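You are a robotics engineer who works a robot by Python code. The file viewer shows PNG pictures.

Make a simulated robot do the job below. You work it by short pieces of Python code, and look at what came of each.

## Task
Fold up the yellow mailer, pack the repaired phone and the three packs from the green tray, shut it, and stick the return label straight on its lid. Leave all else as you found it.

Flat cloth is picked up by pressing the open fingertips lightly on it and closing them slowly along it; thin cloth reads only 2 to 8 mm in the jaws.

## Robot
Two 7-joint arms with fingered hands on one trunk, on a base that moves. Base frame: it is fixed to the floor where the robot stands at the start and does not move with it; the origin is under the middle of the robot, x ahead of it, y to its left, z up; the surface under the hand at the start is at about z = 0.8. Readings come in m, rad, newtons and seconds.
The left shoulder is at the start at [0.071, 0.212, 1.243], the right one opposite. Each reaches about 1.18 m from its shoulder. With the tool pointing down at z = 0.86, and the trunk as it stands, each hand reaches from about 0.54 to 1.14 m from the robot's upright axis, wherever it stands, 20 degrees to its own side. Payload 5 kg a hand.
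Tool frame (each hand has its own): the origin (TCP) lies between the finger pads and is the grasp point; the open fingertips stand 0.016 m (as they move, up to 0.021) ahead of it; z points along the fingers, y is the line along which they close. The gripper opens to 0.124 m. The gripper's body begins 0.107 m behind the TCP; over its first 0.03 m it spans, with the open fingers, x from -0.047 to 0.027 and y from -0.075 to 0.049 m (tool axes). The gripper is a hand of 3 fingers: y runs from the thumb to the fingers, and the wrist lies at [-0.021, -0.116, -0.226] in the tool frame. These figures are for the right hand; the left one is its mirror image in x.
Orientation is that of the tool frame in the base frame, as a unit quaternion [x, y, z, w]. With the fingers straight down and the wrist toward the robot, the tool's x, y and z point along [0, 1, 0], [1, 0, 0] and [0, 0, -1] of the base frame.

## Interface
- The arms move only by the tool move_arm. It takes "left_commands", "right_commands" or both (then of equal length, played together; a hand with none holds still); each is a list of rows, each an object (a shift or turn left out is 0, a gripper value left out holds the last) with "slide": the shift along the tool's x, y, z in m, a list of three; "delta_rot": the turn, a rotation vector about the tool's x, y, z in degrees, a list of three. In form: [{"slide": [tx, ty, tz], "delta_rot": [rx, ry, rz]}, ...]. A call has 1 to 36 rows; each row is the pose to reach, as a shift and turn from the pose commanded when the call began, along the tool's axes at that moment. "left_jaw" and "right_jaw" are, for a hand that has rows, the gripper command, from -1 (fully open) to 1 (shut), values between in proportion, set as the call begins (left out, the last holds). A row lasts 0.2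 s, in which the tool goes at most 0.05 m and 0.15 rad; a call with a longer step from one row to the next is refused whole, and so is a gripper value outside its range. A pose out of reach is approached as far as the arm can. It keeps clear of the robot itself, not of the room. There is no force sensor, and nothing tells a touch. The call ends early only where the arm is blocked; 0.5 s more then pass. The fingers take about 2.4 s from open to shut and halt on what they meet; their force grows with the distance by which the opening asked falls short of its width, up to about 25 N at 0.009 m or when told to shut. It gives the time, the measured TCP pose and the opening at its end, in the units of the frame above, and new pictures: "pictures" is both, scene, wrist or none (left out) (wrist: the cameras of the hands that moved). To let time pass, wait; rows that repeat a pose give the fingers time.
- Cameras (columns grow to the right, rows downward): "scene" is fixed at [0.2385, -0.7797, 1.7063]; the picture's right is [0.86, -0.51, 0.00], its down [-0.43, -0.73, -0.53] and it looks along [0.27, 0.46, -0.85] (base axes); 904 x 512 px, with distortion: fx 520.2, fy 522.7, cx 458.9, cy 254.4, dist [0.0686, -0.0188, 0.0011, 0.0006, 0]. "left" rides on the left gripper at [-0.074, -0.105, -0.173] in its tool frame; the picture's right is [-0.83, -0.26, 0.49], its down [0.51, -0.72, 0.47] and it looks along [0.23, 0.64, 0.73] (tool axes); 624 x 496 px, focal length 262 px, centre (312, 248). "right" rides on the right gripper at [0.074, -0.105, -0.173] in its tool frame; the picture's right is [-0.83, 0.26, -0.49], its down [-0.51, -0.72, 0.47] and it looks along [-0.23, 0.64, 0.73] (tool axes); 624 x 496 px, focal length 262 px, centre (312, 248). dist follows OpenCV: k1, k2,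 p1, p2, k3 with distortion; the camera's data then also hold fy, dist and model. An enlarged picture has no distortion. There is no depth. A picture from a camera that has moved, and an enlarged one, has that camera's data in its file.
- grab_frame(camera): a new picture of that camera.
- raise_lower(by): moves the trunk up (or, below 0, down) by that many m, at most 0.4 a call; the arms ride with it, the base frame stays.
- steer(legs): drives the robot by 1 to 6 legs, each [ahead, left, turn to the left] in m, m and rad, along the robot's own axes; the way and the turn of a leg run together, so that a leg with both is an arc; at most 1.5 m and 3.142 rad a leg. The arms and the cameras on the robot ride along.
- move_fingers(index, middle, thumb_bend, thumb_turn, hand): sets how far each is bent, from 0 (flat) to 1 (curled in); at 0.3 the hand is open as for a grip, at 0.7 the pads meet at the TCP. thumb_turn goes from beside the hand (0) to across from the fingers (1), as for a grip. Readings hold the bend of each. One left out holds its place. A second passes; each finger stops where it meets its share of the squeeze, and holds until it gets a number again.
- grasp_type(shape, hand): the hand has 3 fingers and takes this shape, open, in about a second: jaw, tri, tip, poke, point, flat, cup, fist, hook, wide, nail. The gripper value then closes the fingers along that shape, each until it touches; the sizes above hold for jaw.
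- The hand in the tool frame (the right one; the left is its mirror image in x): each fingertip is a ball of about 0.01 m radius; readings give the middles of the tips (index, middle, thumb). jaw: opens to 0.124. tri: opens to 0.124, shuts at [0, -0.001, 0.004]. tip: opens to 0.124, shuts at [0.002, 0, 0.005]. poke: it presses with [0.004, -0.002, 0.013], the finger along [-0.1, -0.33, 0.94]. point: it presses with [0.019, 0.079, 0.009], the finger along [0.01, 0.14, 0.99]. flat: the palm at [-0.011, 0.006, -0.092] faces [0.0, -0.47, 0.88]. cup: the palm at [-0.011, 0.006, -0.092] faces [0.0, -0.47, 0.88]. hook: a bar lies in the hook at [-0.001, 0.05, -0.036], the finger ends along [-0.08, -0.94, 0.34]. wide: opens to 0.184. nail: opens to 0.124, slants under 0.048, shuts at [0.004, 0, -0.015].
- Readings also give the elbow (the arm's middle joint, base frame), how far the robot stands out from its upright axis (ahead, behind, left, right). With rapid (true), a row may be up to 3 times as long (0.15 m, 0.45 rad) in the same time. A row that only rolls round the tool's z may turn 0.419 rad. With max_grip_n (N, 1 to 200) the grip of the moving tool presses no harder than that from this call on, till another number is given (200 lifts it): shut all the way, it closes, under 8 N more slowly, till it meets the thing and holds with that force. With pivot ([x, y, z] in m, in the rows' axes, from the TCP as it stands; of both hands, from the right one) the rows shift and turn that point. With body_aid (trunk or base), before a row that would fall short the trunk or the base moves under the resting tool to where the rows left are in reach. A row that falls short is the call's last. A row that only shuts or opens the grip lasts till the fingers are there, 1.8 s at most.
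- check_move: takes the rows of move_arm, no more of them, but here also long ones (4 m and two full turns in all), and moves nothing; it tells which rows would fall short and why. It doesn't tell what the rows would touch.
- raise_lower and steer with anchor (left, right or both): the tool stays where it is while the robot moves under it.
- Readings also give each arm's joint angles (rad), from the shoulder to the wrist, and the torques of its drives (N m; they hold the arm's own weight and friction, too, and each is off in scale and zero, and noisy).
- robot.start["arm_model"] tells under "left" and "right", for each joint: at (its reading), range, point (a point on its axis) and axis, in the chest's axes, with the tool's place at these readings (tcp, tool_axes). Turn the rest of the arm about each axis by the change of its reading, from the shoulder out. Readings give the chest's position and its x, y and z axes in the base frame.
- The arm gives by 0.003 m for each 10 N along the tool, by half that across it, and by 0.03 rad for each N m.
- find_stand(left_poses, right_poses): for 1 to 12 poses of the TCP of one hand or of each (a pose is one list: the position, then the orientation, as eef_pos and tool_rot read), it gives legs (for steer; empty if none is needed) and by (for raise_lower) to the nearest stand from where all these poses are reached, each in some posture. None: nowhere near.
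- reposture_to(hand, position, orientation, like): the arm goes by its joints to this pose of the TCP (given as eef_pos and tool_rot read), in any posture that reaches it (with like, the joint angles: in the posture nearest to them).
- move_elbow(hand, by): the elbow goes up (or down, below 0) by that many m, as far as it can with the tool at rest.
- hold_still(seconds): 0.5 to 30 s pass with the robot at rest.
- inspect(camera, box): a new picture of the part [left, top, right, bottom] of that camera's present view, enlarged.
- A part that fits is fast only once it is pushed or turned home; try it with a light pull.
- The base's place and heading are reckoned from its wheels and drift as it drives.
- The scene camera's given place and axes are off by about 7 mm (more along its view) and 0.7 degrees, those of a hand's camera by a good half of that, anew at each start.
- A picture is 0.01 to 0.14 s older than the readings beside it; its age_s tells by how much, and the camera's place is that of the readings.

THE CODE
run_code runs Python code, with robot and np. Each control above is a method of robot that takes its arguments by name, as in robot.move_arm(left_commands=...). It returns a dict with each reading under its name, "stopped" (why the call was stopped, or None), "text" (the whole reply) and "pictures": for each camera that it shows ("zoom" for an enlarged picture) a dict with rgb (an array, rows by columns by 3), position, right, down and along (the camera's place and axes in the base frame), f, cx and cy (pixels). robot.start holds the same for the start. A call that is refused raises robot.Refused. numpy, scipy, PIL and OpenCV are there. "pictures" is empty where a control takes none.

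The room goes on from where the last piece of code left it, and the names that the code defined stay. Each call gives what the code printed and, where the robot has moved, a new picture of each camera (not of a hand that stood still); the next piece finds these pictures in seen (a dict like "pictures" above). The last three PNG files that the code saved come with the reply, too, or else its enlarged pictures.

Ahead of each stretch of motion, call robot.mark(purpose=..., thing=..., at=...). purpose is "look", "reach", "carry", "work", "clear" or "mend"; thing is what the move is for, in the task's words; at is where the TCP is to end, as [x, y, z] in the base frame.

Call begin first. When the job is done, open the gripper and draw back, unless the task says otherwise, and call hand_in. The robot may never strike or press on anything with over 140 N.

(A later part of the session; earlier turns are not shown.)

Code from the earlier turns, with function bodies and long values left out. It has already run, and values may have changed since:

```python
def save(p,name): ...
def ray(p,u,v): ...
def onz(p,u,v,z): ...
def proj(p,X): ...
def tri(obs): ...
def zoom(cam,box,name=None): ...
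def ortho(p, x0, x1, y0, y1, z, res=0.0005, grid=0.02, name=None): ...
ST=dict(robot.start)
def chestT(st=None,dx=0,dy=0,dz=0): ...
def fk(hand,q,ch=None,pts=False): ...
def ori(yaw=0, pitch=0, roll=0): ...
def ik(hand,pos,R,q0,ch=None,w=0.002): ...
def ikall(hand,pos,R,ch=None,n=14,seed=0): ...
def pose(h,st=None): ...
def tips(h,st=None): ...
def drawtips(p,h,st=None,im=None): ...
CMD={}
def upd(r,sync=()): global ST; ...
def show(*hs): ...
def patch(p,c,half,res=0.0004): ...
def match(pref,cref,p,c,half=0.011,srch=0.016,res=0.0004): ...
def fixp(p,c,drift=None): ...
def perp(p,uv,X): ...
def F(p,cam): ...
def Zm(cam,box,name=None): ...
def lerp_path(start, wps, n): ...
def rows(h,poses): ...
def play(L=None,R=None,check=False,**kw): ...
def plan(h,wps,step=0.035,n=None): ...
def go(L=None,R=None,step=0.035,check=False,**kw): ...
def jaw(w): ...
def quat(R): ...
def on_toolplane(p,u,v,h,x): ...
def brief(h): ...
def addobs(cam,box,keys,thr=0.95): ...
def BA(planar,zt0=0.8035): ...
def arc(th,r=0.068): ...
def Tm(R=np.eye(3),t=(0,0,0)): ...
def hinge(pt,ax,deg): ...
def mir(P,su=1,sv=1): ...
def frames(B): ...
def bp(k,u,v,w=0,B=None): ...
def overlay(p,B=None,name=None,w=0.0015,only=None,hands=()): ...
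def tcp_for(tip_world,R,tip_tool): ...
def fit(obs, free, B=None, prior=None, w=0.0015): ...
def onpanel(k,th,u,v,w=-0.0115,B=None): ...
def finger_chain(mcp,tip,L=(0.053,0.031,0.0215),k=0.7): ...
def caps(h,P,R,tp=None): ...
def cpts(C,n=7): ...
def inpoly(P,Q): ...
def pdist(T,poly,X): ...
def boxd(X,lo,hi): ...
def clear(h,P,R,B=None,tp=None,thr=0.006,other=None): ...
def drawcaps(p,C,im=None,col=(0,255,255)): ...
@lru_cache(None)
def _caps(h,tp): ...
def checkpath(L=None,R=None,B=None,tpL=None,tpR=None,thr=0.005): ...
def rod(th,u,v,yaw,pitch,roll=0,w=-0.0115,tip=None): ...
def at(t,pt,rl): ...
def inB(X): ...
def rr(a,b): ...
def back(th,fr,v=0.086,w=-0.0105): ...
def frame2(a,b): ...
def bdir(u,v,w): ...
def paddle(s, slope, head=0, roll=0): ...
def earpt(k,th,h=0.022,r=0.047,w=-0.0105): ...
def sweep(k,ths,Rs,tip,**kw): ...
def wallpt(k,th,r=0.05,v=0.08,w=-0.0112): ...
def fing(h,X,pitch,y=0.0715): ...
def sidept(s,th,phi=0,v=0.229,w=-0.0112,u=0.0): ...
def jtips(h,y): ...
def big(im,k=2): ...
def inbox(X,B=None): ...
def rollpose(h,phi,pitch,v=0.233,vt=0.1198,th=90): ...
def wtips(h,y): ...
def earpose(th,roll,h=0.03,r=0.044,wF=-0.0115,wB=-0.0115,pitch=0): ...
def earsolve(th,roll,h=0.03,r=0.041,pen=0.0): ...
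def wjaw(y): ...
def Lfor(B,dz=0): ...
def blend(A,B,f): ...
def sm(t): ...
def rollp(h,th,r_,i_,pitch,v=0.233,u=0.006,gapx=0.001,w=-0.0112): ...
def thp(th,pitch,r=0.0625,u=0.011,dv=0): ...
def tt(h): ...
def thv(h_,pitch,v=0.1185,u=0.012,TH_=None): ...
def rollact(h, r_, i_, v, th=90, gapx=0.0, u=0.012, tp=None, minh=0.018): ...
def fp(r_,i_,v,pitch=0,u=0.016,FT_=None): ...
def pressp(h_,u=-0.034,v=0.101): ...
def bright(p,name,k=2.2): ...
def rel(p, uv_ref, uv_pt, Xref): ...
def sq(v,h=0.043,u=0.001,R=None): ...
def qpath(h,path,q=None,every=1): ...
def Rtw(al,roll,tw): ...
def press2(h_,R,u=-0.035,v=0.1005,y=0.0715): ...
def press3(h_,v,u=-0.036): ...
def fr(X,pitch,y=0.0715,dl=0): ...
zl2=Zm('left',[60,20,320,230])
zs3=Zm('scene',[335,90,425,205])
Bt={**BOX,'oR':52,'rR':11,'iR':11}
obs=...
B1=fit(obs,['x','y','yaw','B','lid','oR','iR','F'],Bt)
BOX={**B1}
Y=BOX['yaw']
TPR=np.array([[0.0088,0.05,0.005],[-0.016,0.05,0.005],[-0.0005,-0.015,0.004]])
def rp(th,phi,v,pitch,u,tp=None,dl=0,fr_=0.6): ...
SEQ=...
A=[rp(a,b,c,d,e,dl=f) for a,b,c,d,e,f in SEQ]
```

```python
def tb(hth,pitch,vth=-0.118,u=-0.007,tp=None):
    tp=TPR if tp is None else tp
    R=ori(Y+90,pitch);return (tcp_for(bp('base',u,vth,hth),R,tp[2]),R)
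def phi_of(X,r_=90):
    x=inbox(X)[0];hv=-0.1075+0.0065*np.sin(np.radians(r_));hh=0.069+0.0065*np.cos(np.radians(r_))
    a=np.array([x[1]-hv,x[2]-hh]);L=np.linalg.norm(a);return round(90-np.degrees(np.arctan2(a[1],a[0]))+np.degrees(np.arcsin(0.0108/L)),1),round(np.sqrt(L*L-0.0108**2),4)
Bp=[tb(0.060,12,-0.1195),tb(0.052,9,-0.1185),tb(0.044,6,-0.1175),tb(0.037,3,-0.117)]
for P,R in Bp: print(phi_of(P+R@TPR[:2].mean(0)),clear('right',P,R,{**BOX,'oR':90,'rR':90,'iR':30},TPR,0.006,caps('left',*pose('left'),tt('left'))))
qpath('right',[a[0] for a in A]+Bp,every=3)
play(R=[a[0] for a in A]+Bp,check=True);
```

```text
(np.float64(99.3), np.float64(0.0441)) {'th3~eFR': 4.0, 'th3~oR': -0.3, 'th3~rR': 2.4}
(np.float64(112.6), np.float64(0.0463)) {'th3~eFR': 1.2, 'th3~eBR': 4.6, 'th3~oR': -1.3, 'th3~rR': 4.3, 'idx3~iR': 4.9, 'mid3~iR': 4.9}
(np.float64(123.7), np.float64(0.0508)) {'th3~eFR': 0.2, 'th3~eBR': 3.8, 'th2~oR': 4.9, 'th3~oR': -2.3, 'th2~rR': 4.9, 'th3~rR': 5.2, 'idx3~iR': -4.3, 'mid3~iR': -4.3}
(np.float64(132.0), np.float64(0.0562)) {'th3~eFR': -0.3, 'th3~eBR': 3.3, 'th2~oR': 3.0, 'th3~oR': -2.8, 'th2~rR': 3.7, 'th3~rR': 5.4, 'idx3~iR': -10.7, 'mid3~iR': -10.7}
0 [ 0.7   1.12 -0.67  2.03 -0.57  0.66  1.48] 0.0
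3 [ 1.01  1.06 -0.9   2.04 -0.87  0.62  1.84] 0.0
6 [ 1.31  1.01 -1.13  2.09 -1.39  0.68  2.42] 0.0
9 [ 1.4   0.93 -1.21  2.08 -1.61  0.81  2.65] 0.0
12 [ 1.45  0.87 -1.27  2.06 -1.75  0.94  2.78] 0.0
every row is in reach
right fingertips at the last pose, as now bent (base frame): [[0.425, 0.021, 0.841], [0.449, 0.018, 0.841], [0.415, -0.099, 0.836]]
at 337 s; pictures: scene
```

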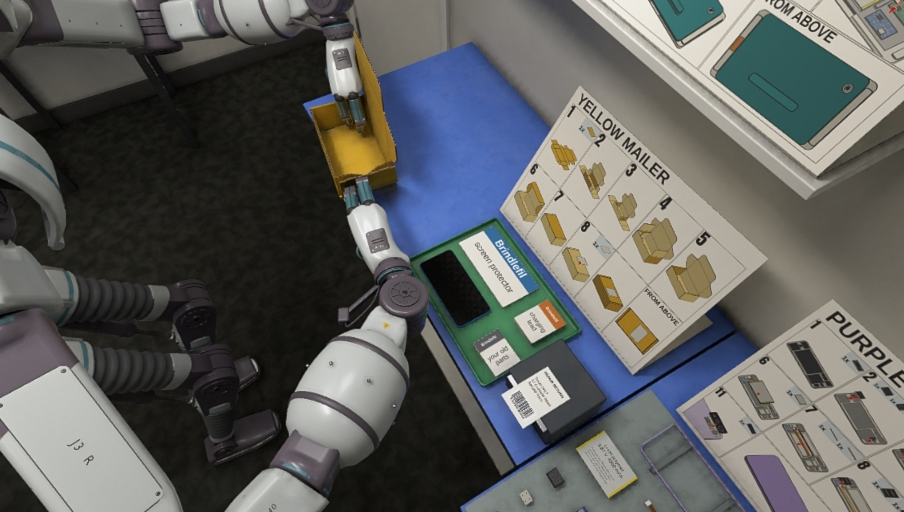

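```python
robot.mark(purpose='work',thing='yellow mailer',at=A[5][0][0].tolist())
upd(robot.move_fingers(index=0.44,middle=0.44,thumb_bend=0.665,hand='right'));print(tt('right'))
Rw=plan('right',[A[0][0]],n=1)+[a[0] for a in A[1:6]]
play(R=Rw)
show();print(inbox(tips('right')).round(4),inbox(tips('left')).round(4))
zl2=Zm('left',[170,30,330,190]);zs3=Zm('scene',[325,130,415,215])
Bt={**BOX,'oR':90,'rR':30,'iR':20}
overlay(zl2,Bt,'c.png',w=0,only=['oR','iR','eBR','eFR']);overlay(zs3,Bt,'a.png',w=0,only=['oR','iR'])
```

```text
[[ 0.0083  0.0499  0.0047]
 [-0.0159  0.0475  0.0057]
 [ 0.0061 -0.018   0.0043]]
left pos [0.4851 0.1623 0.8231] err mm [ 0.8 -1.4  6.4] rot err [-0.9 -0.1  0.6] gap 0.0109 bend [0.67, 0.51, 0.66, 1.0]
   tips [[0.4732, 0.1528, 0.8165], [0.4927, 0.1226, 0.8131], [0.4873, 0.1741, 0.8223]] 
   tool tips [[-0.0096, 0.0123, 0.0058], [0.0161, 0.0376, 0.0077], [-0.0004, -0.0119, 0.0016]] 
   q [1.096, 0.695, -0.653, 1.787, 1.445, -1.574, -1.047] tq [28.7, 5.68, 8.41, 8.94, 1.12, 0.06, -0.58] elbow [0.1734, 0.5018, 0.9532]
right pos [ 0.4199 -0.0643  0.8917] err mm [-0.3 -1.3  0.1] rot err [ 0.2 -0.3 -0.1] gap 0.0549 bend [0.43, 0.45, 0.66, 0.99]
   tips [[0.419, -0.0152, 0.9128], [0.4424, -0.0227, 0.9092], [0.4118, -0.077, 0.8794]] 
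   tool tips [[0.0083, 0.0526, 0.0043], [-0.0159, 0.0475, 0.0057], [0.0061, -0.018, 0.0043]] 
   q [1.262, 1.049, -1.121, 2.072, -1.185, 0.6, 2.203] tq [27.37, 13.48, 17.66, 8.56, 0.86, -1.22, 0.35] elbow [0.1224, -0.6152, 1.0652]
[[-0.016  -0.08    0.1108]
 [ 0.0082 -0.0839  0.1072]
 [-0.0137 -0.1422  0.0774]] [[0.0121 0.0943 0.0145]
 [0.036  0.0674 0.0111]
 [0.0229 0.1175 0.0203]]
at 340 s; pictures: scene, right, c.png, a.png
```

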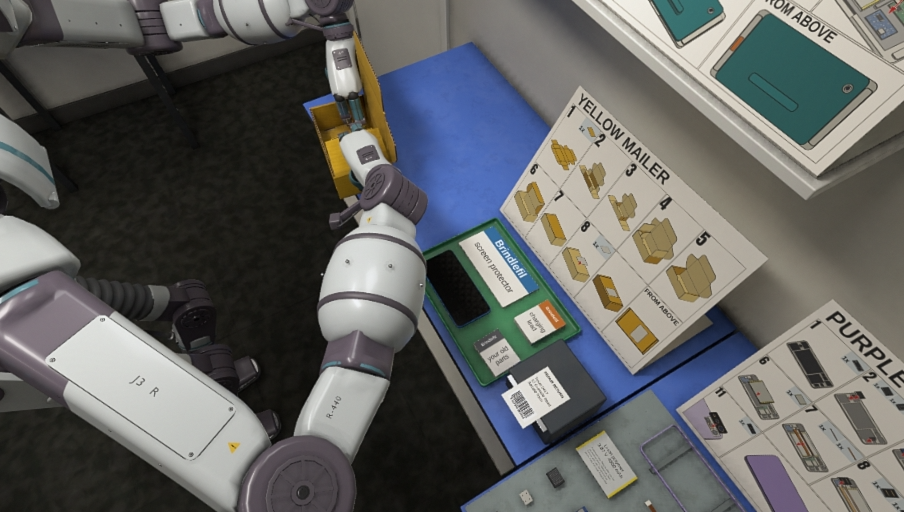

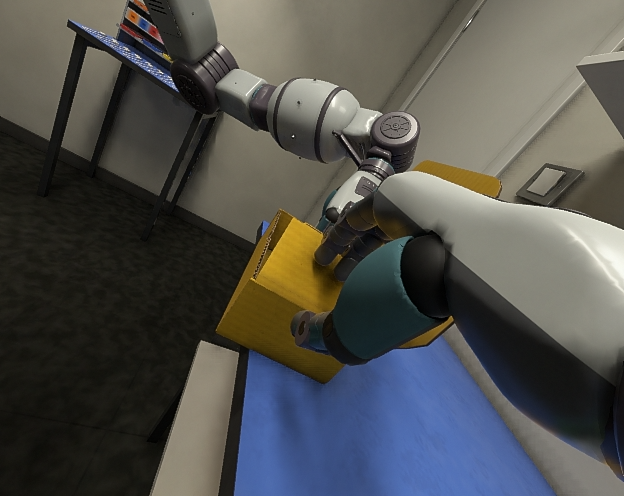

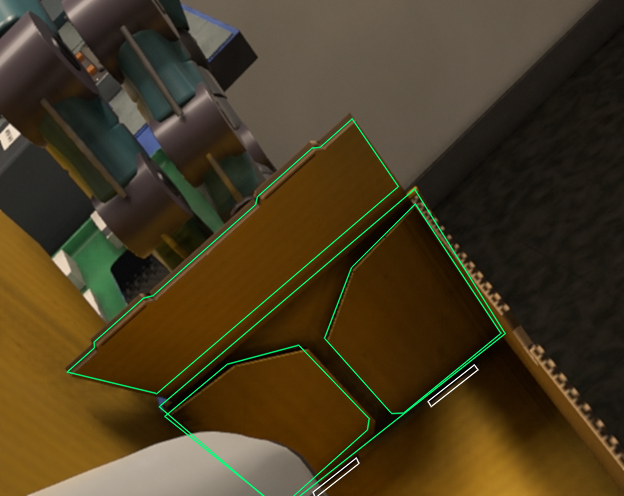

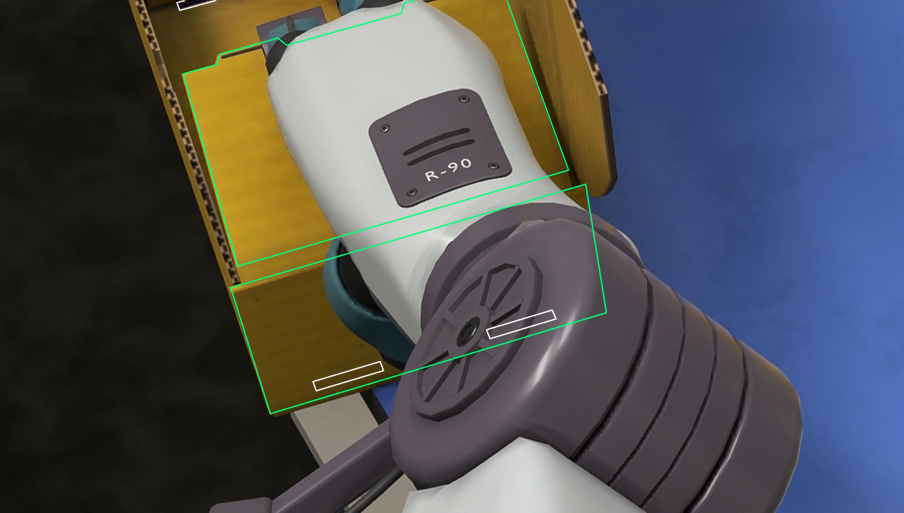

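```python
zb=Zm('right',[235,255,285,295],'zb0.png')
TPR=np.array([[0.0085,0.0500,0.005],[-0.016,0.048,0.0055],[0.005,-0.018,0.0043]])
Rw=[rp(90,65,0.2245,22,-0.003)[0],rp(90,80,0.226,17,-0.002)[0],rp(90,92,0.228,14,-0.002)[0],tb(0.059,13,-0.1193,-0.010)]
for P,R in Rw: print(inbox(P+TPR@R.T).round(4).tolist(),phi_of(P+R@TPR[:2].mean(0),60))
robot.mark(purpose='work',thing='yellow mailer',at=Rw[-1][0].tolist())
play(R=Rw)
show('right');print(inbox(tips('right')).round(4),inbox(tips('left')).round(4))
zb=Zm('right',[235,235,315,300],'zb.png');zl2=Zm('left',[200,70,340,200],'c.png')
```

```text
[[-0.0152, -0.0695, 0.102], [0.0093, -0.0712, 0.1008], [-0.0117, -0.1328, 0.0772]] (np.float64(61.8), np.float64(0.0415))
[[-0.0142, -0.0613, 0.092], [0.0103, -0.0631, 0.0909], [-0.0107, -0.1265, 0.0728]] (np.float64(78.4), np.float64(0.0427))
[[-0.0142, -0.0559, 0.0824], [0.0103, -0.0577, 0.0814], [-0.0107, -0.1221, 0.0666]] (np.float64(91.4), np.float64(0.0448))
[[-0.0135, -0.0529, 0.0736], [0.011, -0.0547, 0.0727], [-0.01, -0.1193, 0.059]] (np.float64(101.9), np.float64(0.0468))
right pos [ 0.4262 -0.0392  0.8699] err mm [-0.2  0.2  0.7] rot err [ 0.3 -0.3  0.1] gap 0.0534 bend [0.44, 0.45, 0.66, 0.99]
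   tips [[0.4255, 0.0112, 0.8763], [0.4487, 0.0057, 0.8772], [0.4177, -0.0546, 0.8615]] 
   tool tips [[0.0082, 0.0499, 0.0053], [-0.0156, 0.0481, 0.004], [0.0061, -0.018, 0.0043]] 
   q [1.449, 0.944, -1.278, 2.073, -1.571, 0.747, 2.625] tq [29.98, 9.98, 16.45, 8.19, 0.49, -1.34, 0.35] elbow [0.1856, -0.5808, 1.0802]
[[-0.0136 -0.0529  0.0743]
 [ 0.0102 -0.0549  0.0752]
 [-0.0113 -0.1191  0.0595]] [[0.0121 0.094  0.0144]
 [0.0361 0.0672 0.0111]
 [0.0229 0.1173 0.0201]]
at 341 s; pictures: scene, right, zb0.png, zb.png, c.png
```

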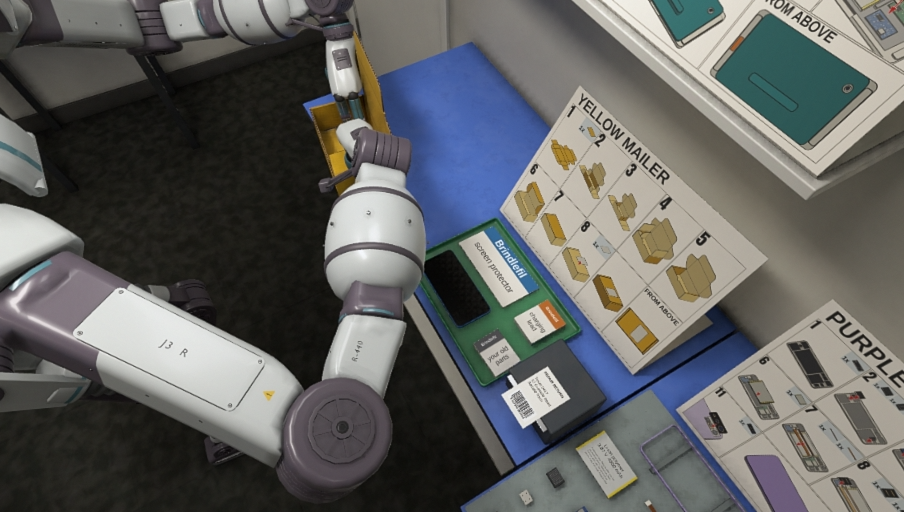

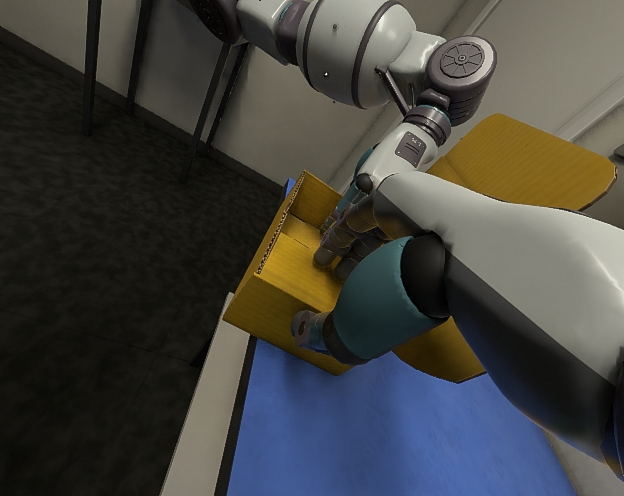

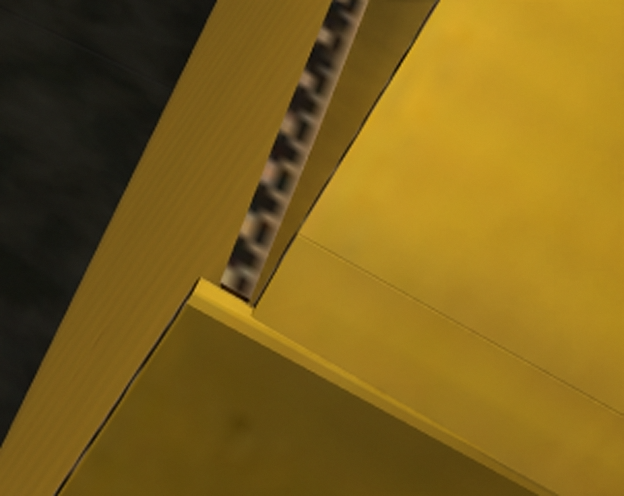

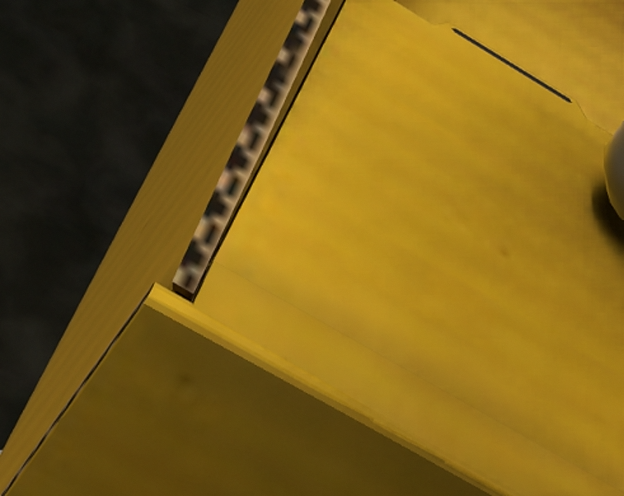

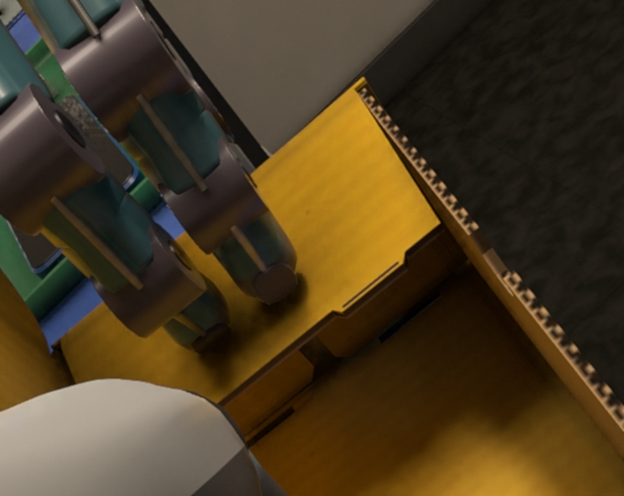

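```python
Rw=[tb(0.053,11,-0.1185,-0.010),tb(0.047,9,-0.118,-0.010),tb(0.041,6.5,-0.1175,-0.010),tb(0.036,4.5,-0.117,-0.010)]
for P,R in Rw: print(inbox(P+TPR@R.T).round(4).tolist(),phi_of(P+R@TPR[:2].mean(0),92))
robot.mark(purpose='work',thing='yellow mailer',at=Rw[-1][0].tolist())
play(R=Rw)
show('right');print(inbox(tips('right')).round(4),inbox(tips('left')).round(4))
zb=Zm('right',[235,205,335,290],'zb.png');zl2=Zm('left',[200,80,340,200],'c.png')
```

```text
[[-0.0135, -0.0516, 0.0653], [0.011, -0.0535, 0.0644], [-0.01, -0.1185, 0.053]] (np.float64(107.5), np.float64(0.0474))
[[-0.0135, -0.0507, 0.0569], [0.011, -0.0526, 0.0561], [-0.01, -0.118, 0.047]] (np.float64(116.2), np.float64(0.0497))
[[-0.0135, -0.0499, 0.048], [0.011, -0.0518, 0.0473], [-0.01, -0.1175, 0.041]] (np.float64(124.3), np.float64(0.0534))
[[-0.0135, -0.0492, 0.0406], [0.011, -0.0511, 0.04], [-0.01, -0.117, 0.036]] (np.float64(129.9), np.float64(0.0573))
right pos [ 0.4267 -0.0379  0.843 ] err mm [-0.2 -1.8 -0.7] rot err [ 0.2 -0.4  0.1] gap 0.0529 bend [0.44, 0.45, 0.65, 1.0]
   tips [[0.4261, 0.0129, 0.8418], [0.4494, 0.0079, 0.8431], [0.4225, -0.0545, 0.8388]] 
   tool tips [[0.0082, 0.0499, 0.0053], [-0.0156, 0.0485, 0.004], [0.0017, -0.0173, 0.0028]] 
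   q [1.491, 0.88, -1.332, 2.053, -1.712, 0.866, 2.756] tq [32.26, 6.81, 18.14, 5.95, 0.22, -1.49, 0.21] elbow [0.2111, -0.5584, 1.0781]
[[-0.0132 -0.0511  0.0398]
 [ 0.0106 -0.0526  0.0411]
 [-0.0066 -0.1183  0.0368]] [[0.0121 0.0941 0.0144]
 [0.0361 0.0673 0.0111]
 [0.0229 0.1174 0.0201]]
at 343 s; pictures: scene, right, zb.png, c.png
```

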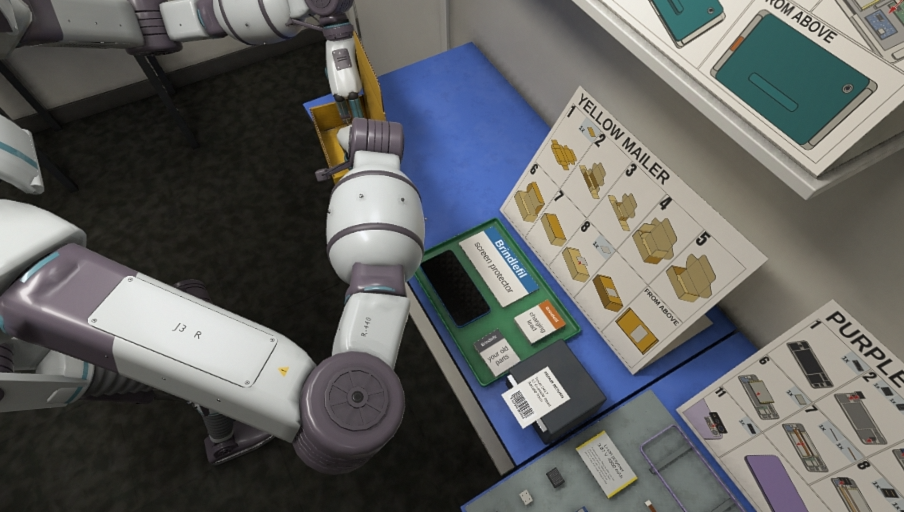

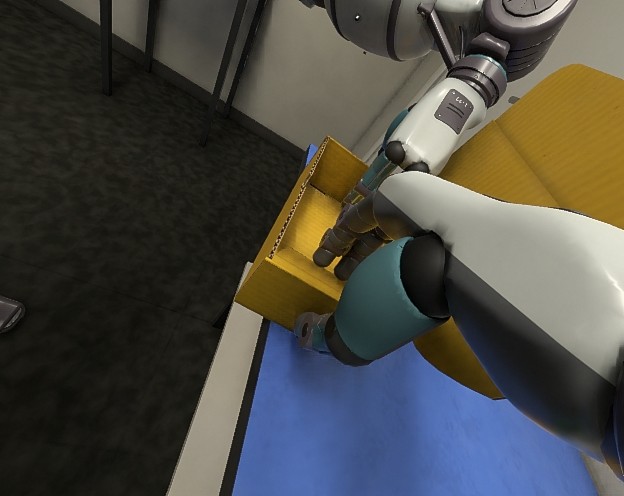

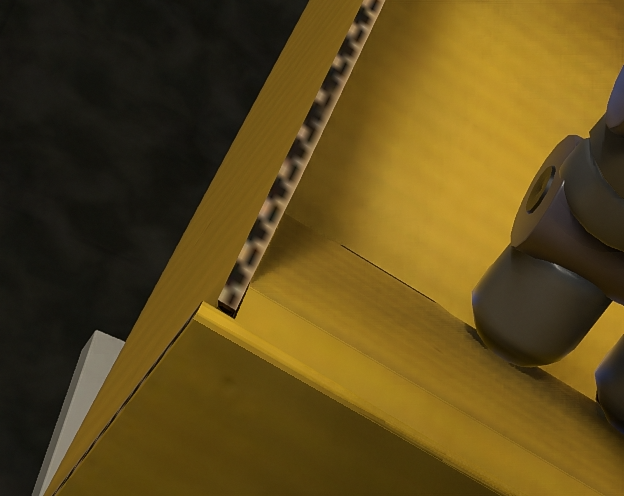

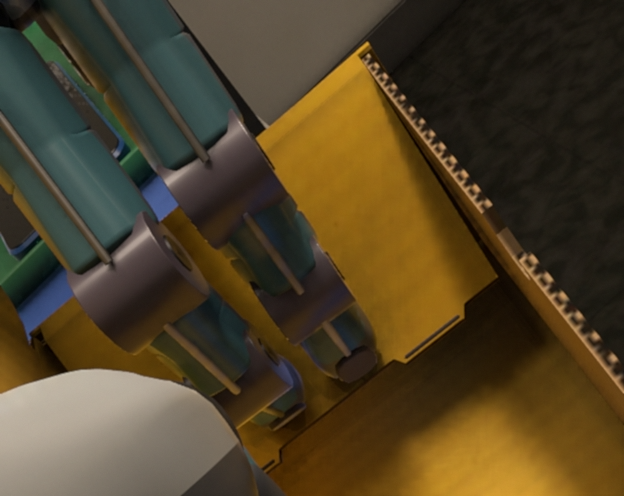

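```python
robot.mark(purpose='work',thing='yellow mailer',at=CMD['right'][0].tolist())
upd(robot.move_fingers(index=0.55,middle=0.55,hand='right'))
print(tt('right'),inbox(tips('right')).round(4),phi_of(tips('right')[:2].mean(0),92))
zb=Zm('right',[235,205,335,290],'zb.png');zl2=Zm('left',[200,80,340,200],'c.png')
```

```text
[[ 0.01    0.0282  0.0041]
 [-0.016   0.0367  0.0064]
 [ 0.0005 -0.015   0.0009]] [[-0.0144 -0.0732  0.0379]
 [ 0.0116 -0.0646  0.0364]
 [-0.0048 -0.1166  0.0377]] (np.float64(148.5), np.float64(0.0438))
at 344 s; pictures: scene, right, zb.png, c.png
```

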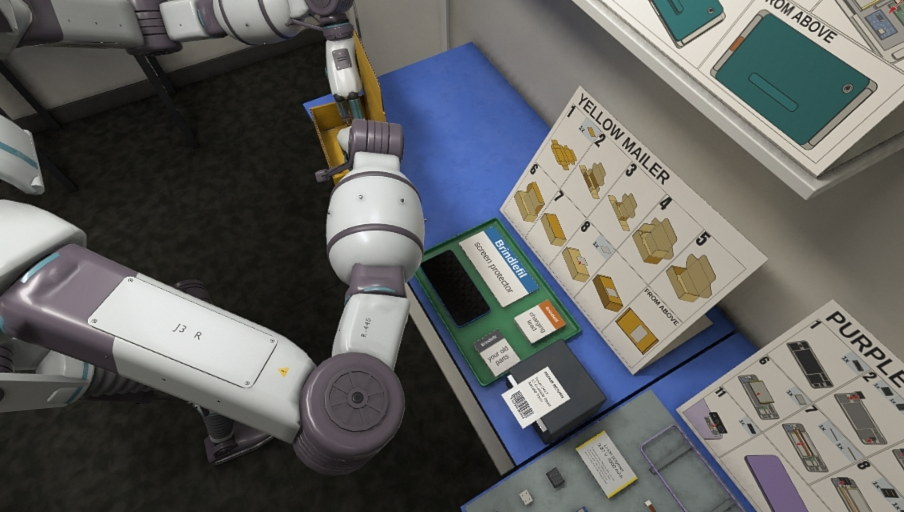

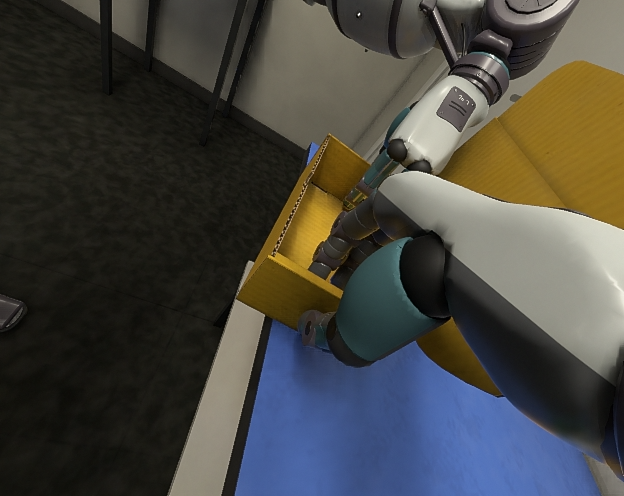

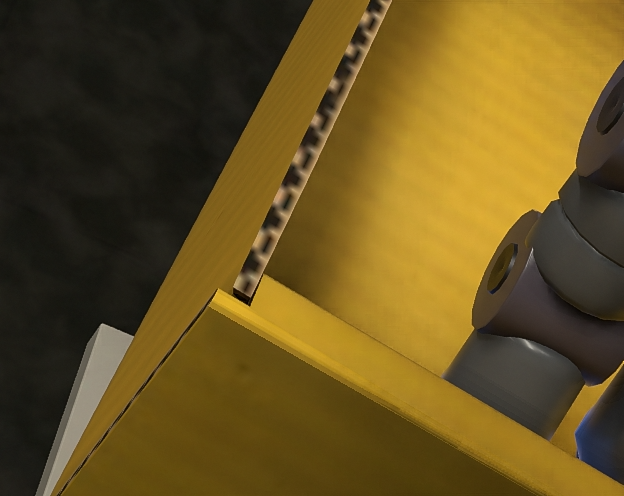

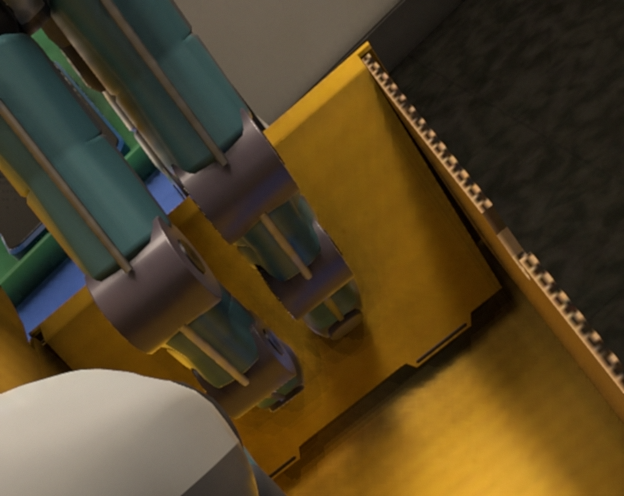

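```python
P0,R0_=CMD['right']
Rw=plan('right',[(P0+[0,0,-0.014]+bdir(0,-0.001,0),ori(Y+90,2.5))],n=3)
robot.mark(purpose='work',thing='yellow mailer',at=Rw[-1][0].tolist())
play(R=Rw);print(tt('right'),inbox(tips('right')).round(4),phi_of(tips('right')[:2].mean(0),92))
zl2=Zm('left',[230,90,340,190],'c0.png')
play(R=[Rw[-1]],right_jaw=1.0,max_grip_n=200)
show('right');print(inbox(tips('right')).round(4),inbox(tips('left')).round(4))
zb=Zm('right',[245,215,315,275],'zb.png');zl2=Zm('left',[265,125,325,175]);bright(zl2,'c.png')
```

```text
[[ 0.0065  0.0357  0.0053]
 [-0.0167  0.0365  0.0063]
 [-0.0023 -0.0183  0.0043]] [[-0.0108 -0.0654  0.023 ]
 [ 0.0124 -0.0646  0.0221]
 [-0.0021 -0.1194  0.0214]] (np.float64(152.7), np.float64(0.0575))
right pos [ 0.4269 -0.0399  0.827 ] err mm [ 0.1 -2.9 -2.7] rot err [ 0.1 -0.2 -0.4] gap 0.029 bend [0.6, 0.6, 0.65, 1.0]
   tips [[0.4225, -0.0129, 0.8253], [0.4462, -0.0149, 0.8254], [0.4258, -0.0523, 0.8251]] 
   tool tips [[0.0086, 0.0259, 0.0029], [-0.0151, 0.0276, 0.0029], [-0.0009, -0.0125, 0.0013]] 
   q [1.485, 0.867, -1.347, 2.039, -1.749, 0.883, 2.775] tq [34.95, 2.63, 20.61, 9.8, 0.83, -3.04, 0.38] elbow [0.2135, -0.555, 1.0734]
[[-0.0129 -0.0771  0.0233]
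 [ 0.0108 -0.0756  0.0234]
 [-0.0036 -0.1156  0.0231]] [[0.0121 0.0944 0.0143]
 [0.0356 0.0669 0.0121]
 [0.0229 0.1176 0.0202]]
at 346 s; pictures: scene, right, c0.png, zb.png, c.png
```

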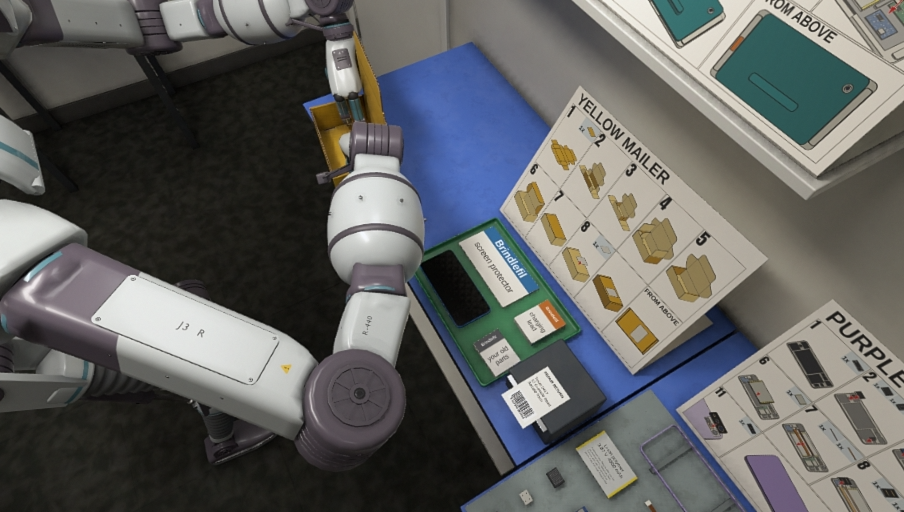

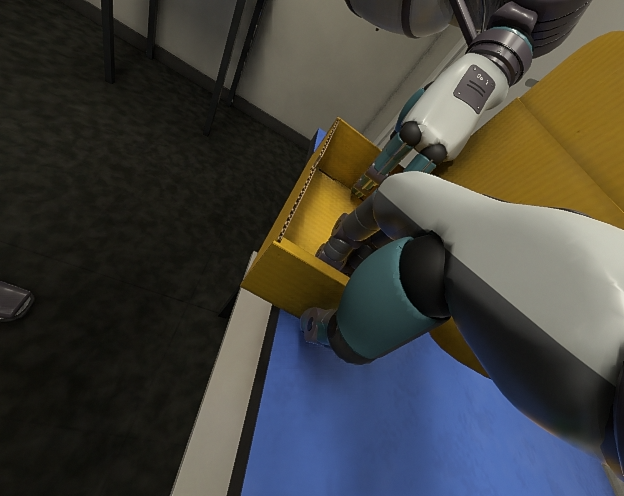

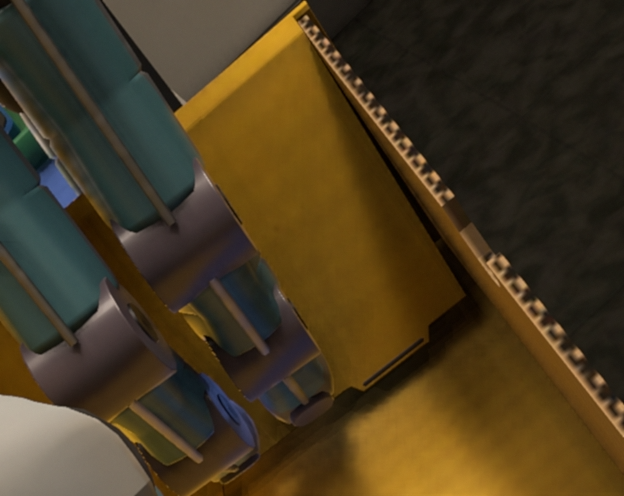

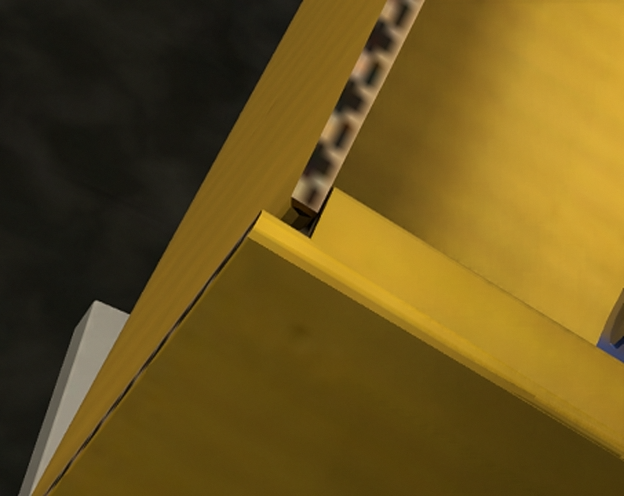

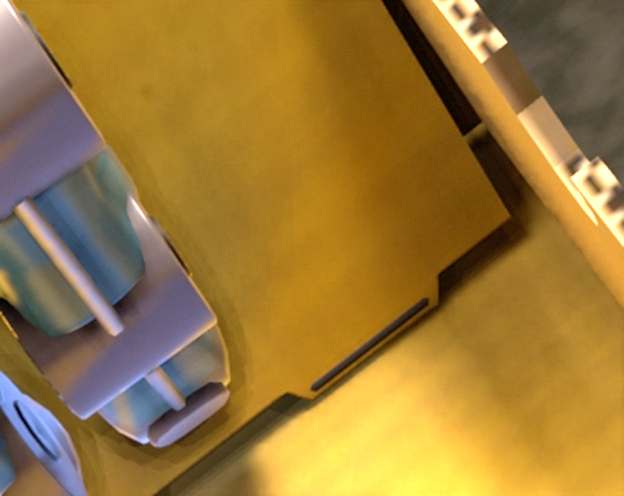

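```python
upd(robot.hold_still(seconds=0.5));print(tt('right'),ST['right_finger_gap'],inbox(tips('right')).round(4))
za=Zm('right',[265,228,295,252],'za.png');zc=Zm('left',[268,82,298,106]);bright(zc,'zc.png',1.5);zl2=Zm('left',[288,143,318,168]);bright(zl2,'c.png')
```

```text
[[ 0.0079  0.025   0.0037]
 [-0.0148  0.0254  0.0029]
 [ 0.     -0.0115  0.0021]] 0.0261 [[-0.0124 -0.0785  0.0227]
 [ 0.0103 -0.0781  0.0236]
 [-0.0046 -0.115   0.0225]]
at 348 s; pictures: scene, za.png, zc.png, c.png
```

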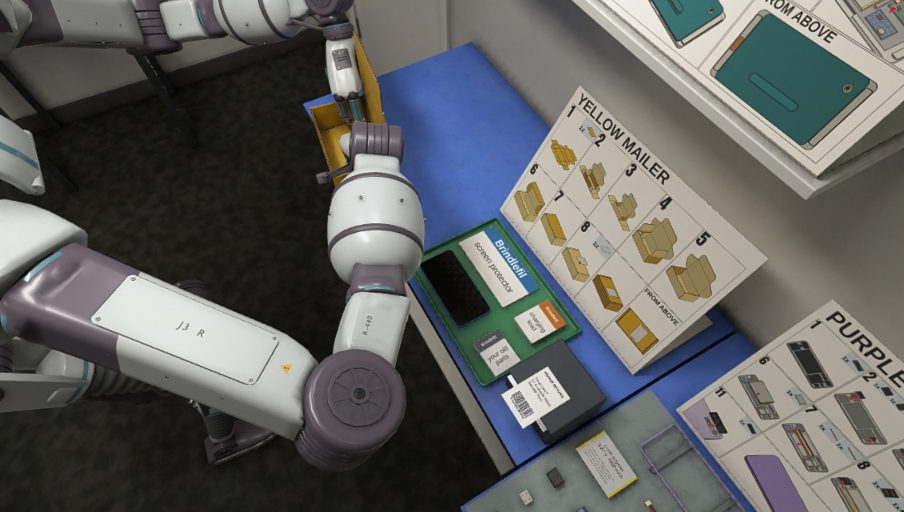

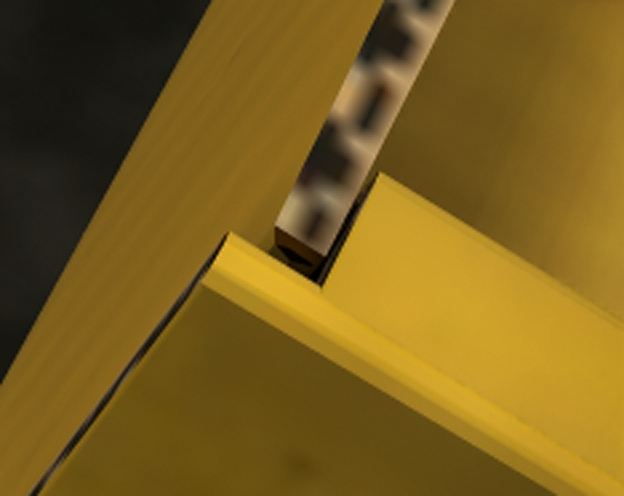

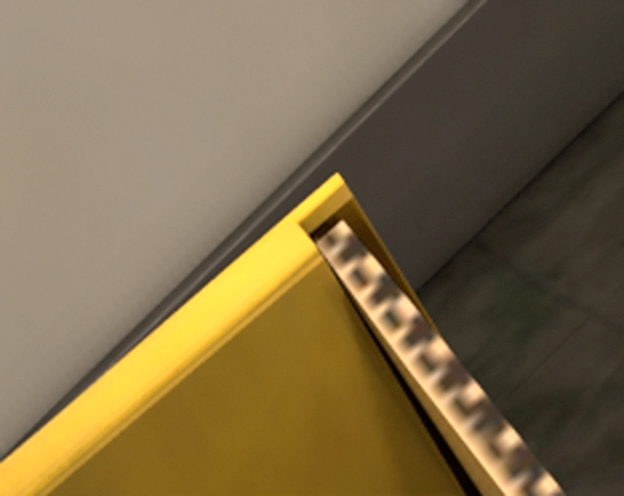

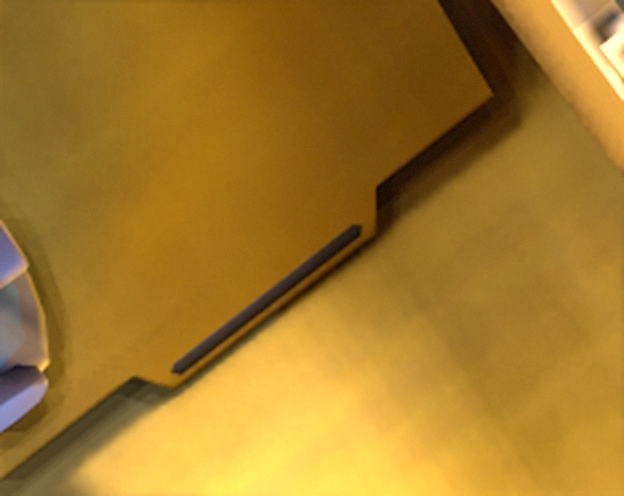

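```python
upd(robot.hold_still(seconds=1.2));print(tt('right'),ST['right_finger_gap'],inbox(tips('right')).round(4));show('right')
za=Zm('right',[265,228,295,252],'za.png');zc=Zm('left',[268,82,298,106]);bright(zc,'zc.png',1.5);zl2=Zm('left',[275,125,325,168]);bright(zl2,'c.png')
```

```text
[[ 0.0079  0.025   0.0037]
 [-0.0149  0.0246  0.0028]
 [-0.0007 -0.0119  0.0013]] 0.026 [[-0.0125 -0.0786  0.0226]
 [ 0.0103 -0.0791  0.0235]
 [-0.004  -0.1156  0.0232]]
right pos [ 0.4266 -0.0404  0.8271] err mm [-0.2 -3.4 -2.6] rot err [ 0.2 -0.2 -0.2] gap 0.026 bend [0.61, 0.61, 0.65, 1.0]
   tips [[0.4227, -0.0143, 0.8246], [0.4452, -0.0183, 0.8255], [0.4255, -0.0522, 0.8252]] 
   tool tips [[0.0079, 0.025, 0.0037], [-0.0149, 0.0246, 0.0028], [-0.0007, -0.0119, 0.0013]] 
   q [1.485, 0.867, -1.347, 2.04, -1.751, 0.885, 2.779] tq [35.3, 1.5, 20.27, 9.16, 0.57, -3.46, 0.33] elbow [0.2135, -0.555, 1.0734]
at 349 s; pictures: scene, za.png, zc.png, c.png
```

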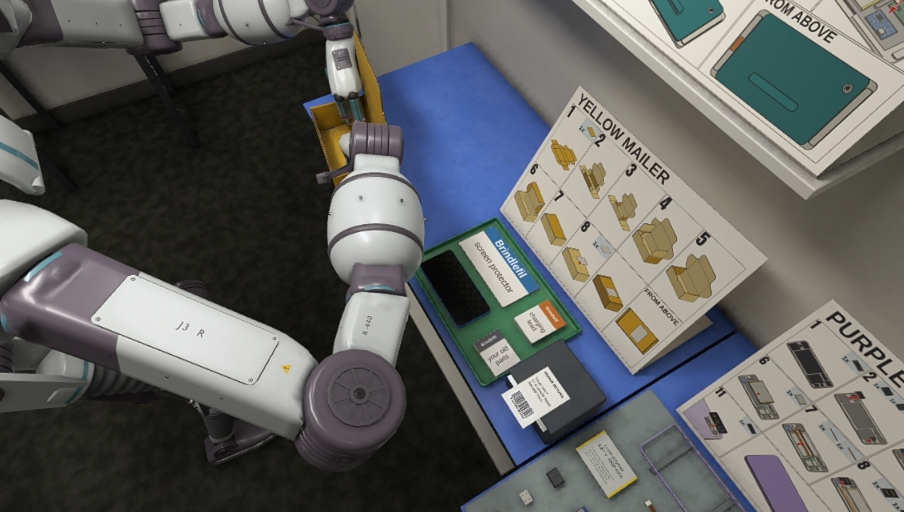

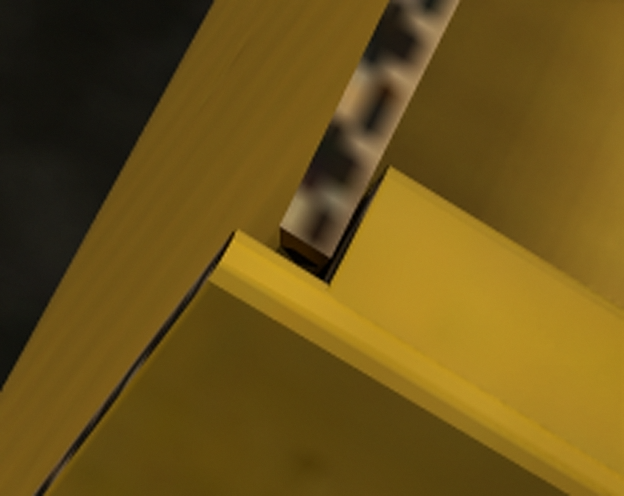

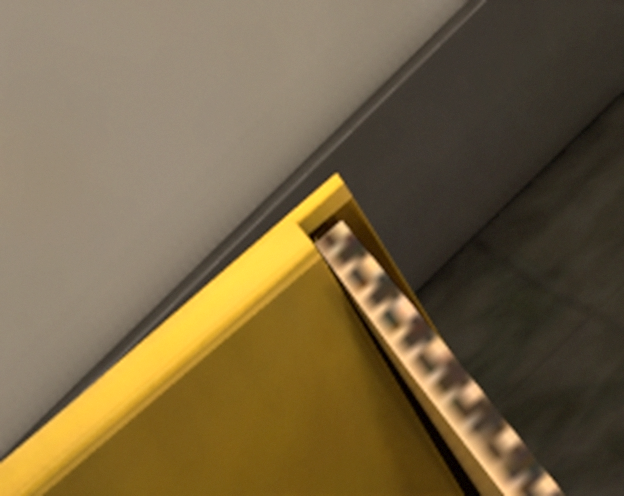

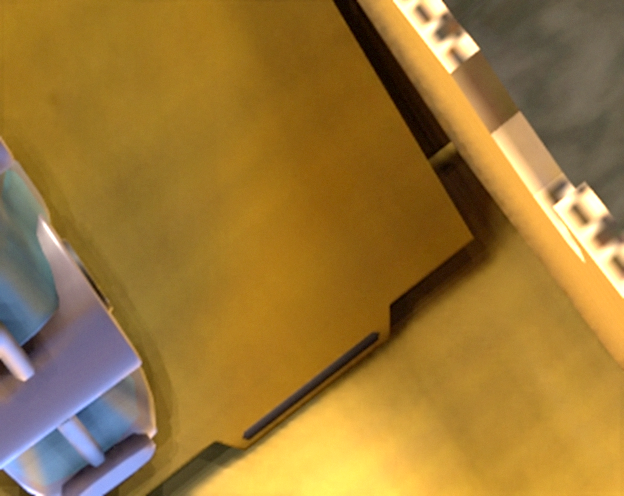

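```python
P0,R0_=CMD['right']
Rw=plan('right',[(P0+bdir(0,-0.005,0),R0_)],n=3)+[(P0+bdir(0,-0.005,0),R0_)]*3
robot.mark(purpose='work',thing='yellow mailer',at=Rw[-1][0].tolist())
play(R=Rw)
show('right');print(inbox(tips('right')).round(4),inbox(tips('left')).round(4))
za=Zm('right',[260,222,300,254],'za.png');zc=Zm('left',[268,82,298,106]);bright(zc,'zc.png',1.5);zl2=Zm('left',[275,125,325,168]);bright(zl2,'c.png')
```

```text
right pos [ 0.4253 -0.0481  0.8265] err mm [-0.7 -6.1 -3.2] rot err [ 0.  -0.2 -0.2] gap 0.0159 bend [0.66, 0.66, 0.73, 1.0]
   tips [[0.4201, -0.0282, 0.8247], [0.4443, -0.0318, 0.8255], [0.4253, -0.0534, 0.824]] 
   tool tips [[0.0082, 0.0188, 0.0026], [-0.0162, 0.019, 0.0019], [-0.0008, -0.0053, 0.0023]] 
   q [1.482, 0.878, -1.346, 2.044, -1.745, 0.885, 2.772] tq [36.07, 1.74, 21.0, 10.28, 0.81, -3.84, 0.38] elbow [0.2104, -0.5581, 1.0751]
[[-0.0129 -0.0926  0.0227]
 [ 0.0115 -0.0925  0.0235]
 [-0.004  -0.1167  0.022 ]] [[0.0128 0.095  0.0154]
 [0.0356 0.0671 0.0121]
 [0.0229 0.1178 0.0202]]
at 351 s; pictures: scene, right, za.png, zc.png, c.png
```

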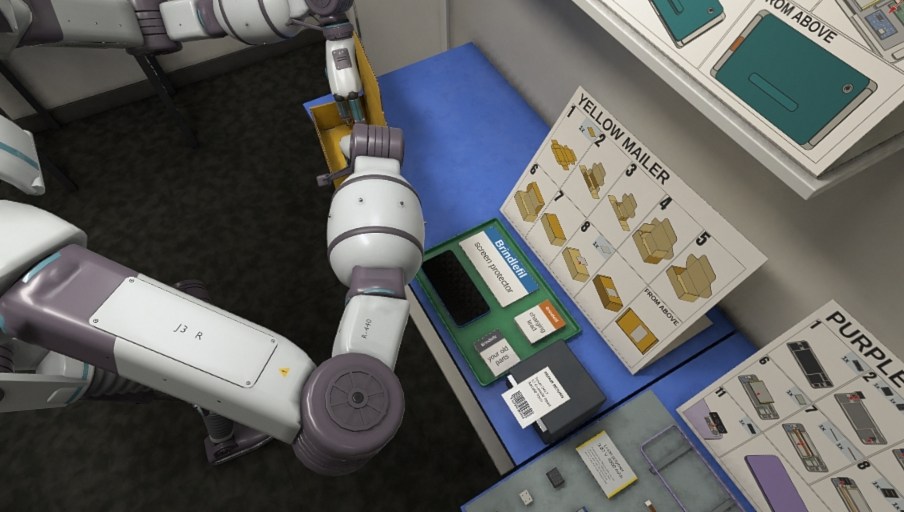

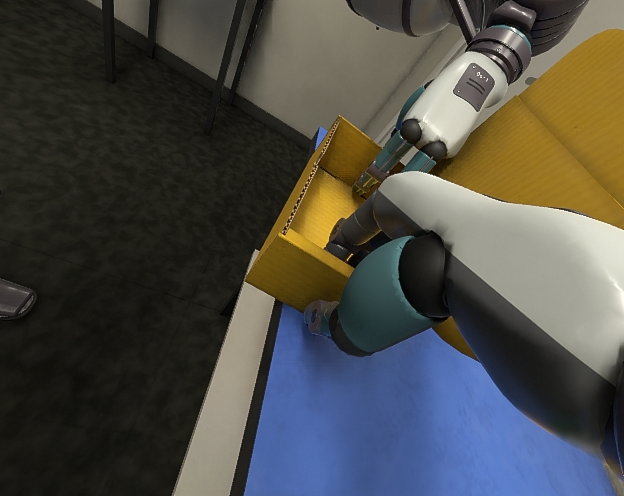

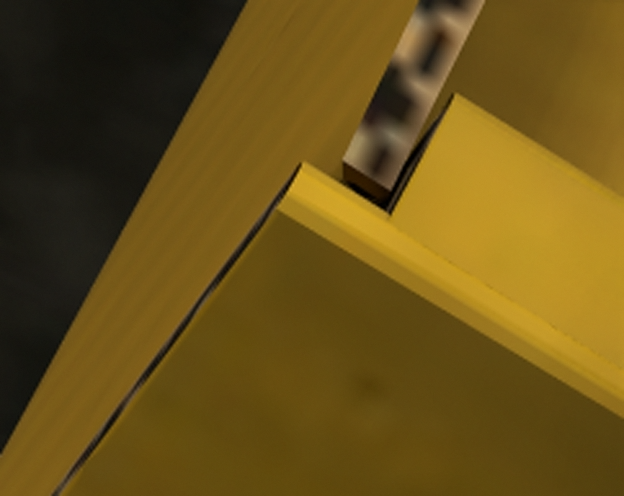

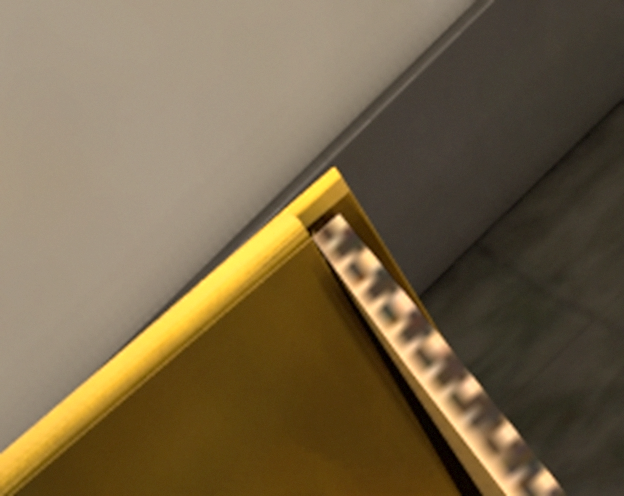

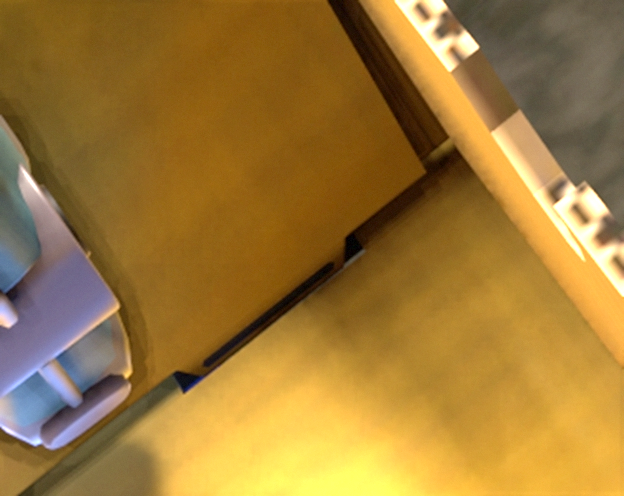

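```python
Xi,r_=tri([(za,450,104),(zc,311,234)]);Xo,r2=tri([(za,390,222),(zc,298,220)]);Xt,r3=tri([(za,293,187),(zc,340,180)]);print(inbox([Xt,Xo,Xi]).round(4),r_,r2,r3)
zl3=Zm('left',[285,143,310,163]);bright(zl3,'c.png',3);print(zl3['f'],inbox(zl3['position']))
```

```text
[[-0.0649 -0.1059  0.0686]
 [-0.0608 -0.105   0.0688]
 [-0.0608 -0.0987  0.0702]] [0.0012, 0.0012] [0.0013, 0.0013] [0.0011, 0.0011]
4191.5 [[-0.0445  0.2085  0.2026]]
at 351 s; pictures: c.png
```

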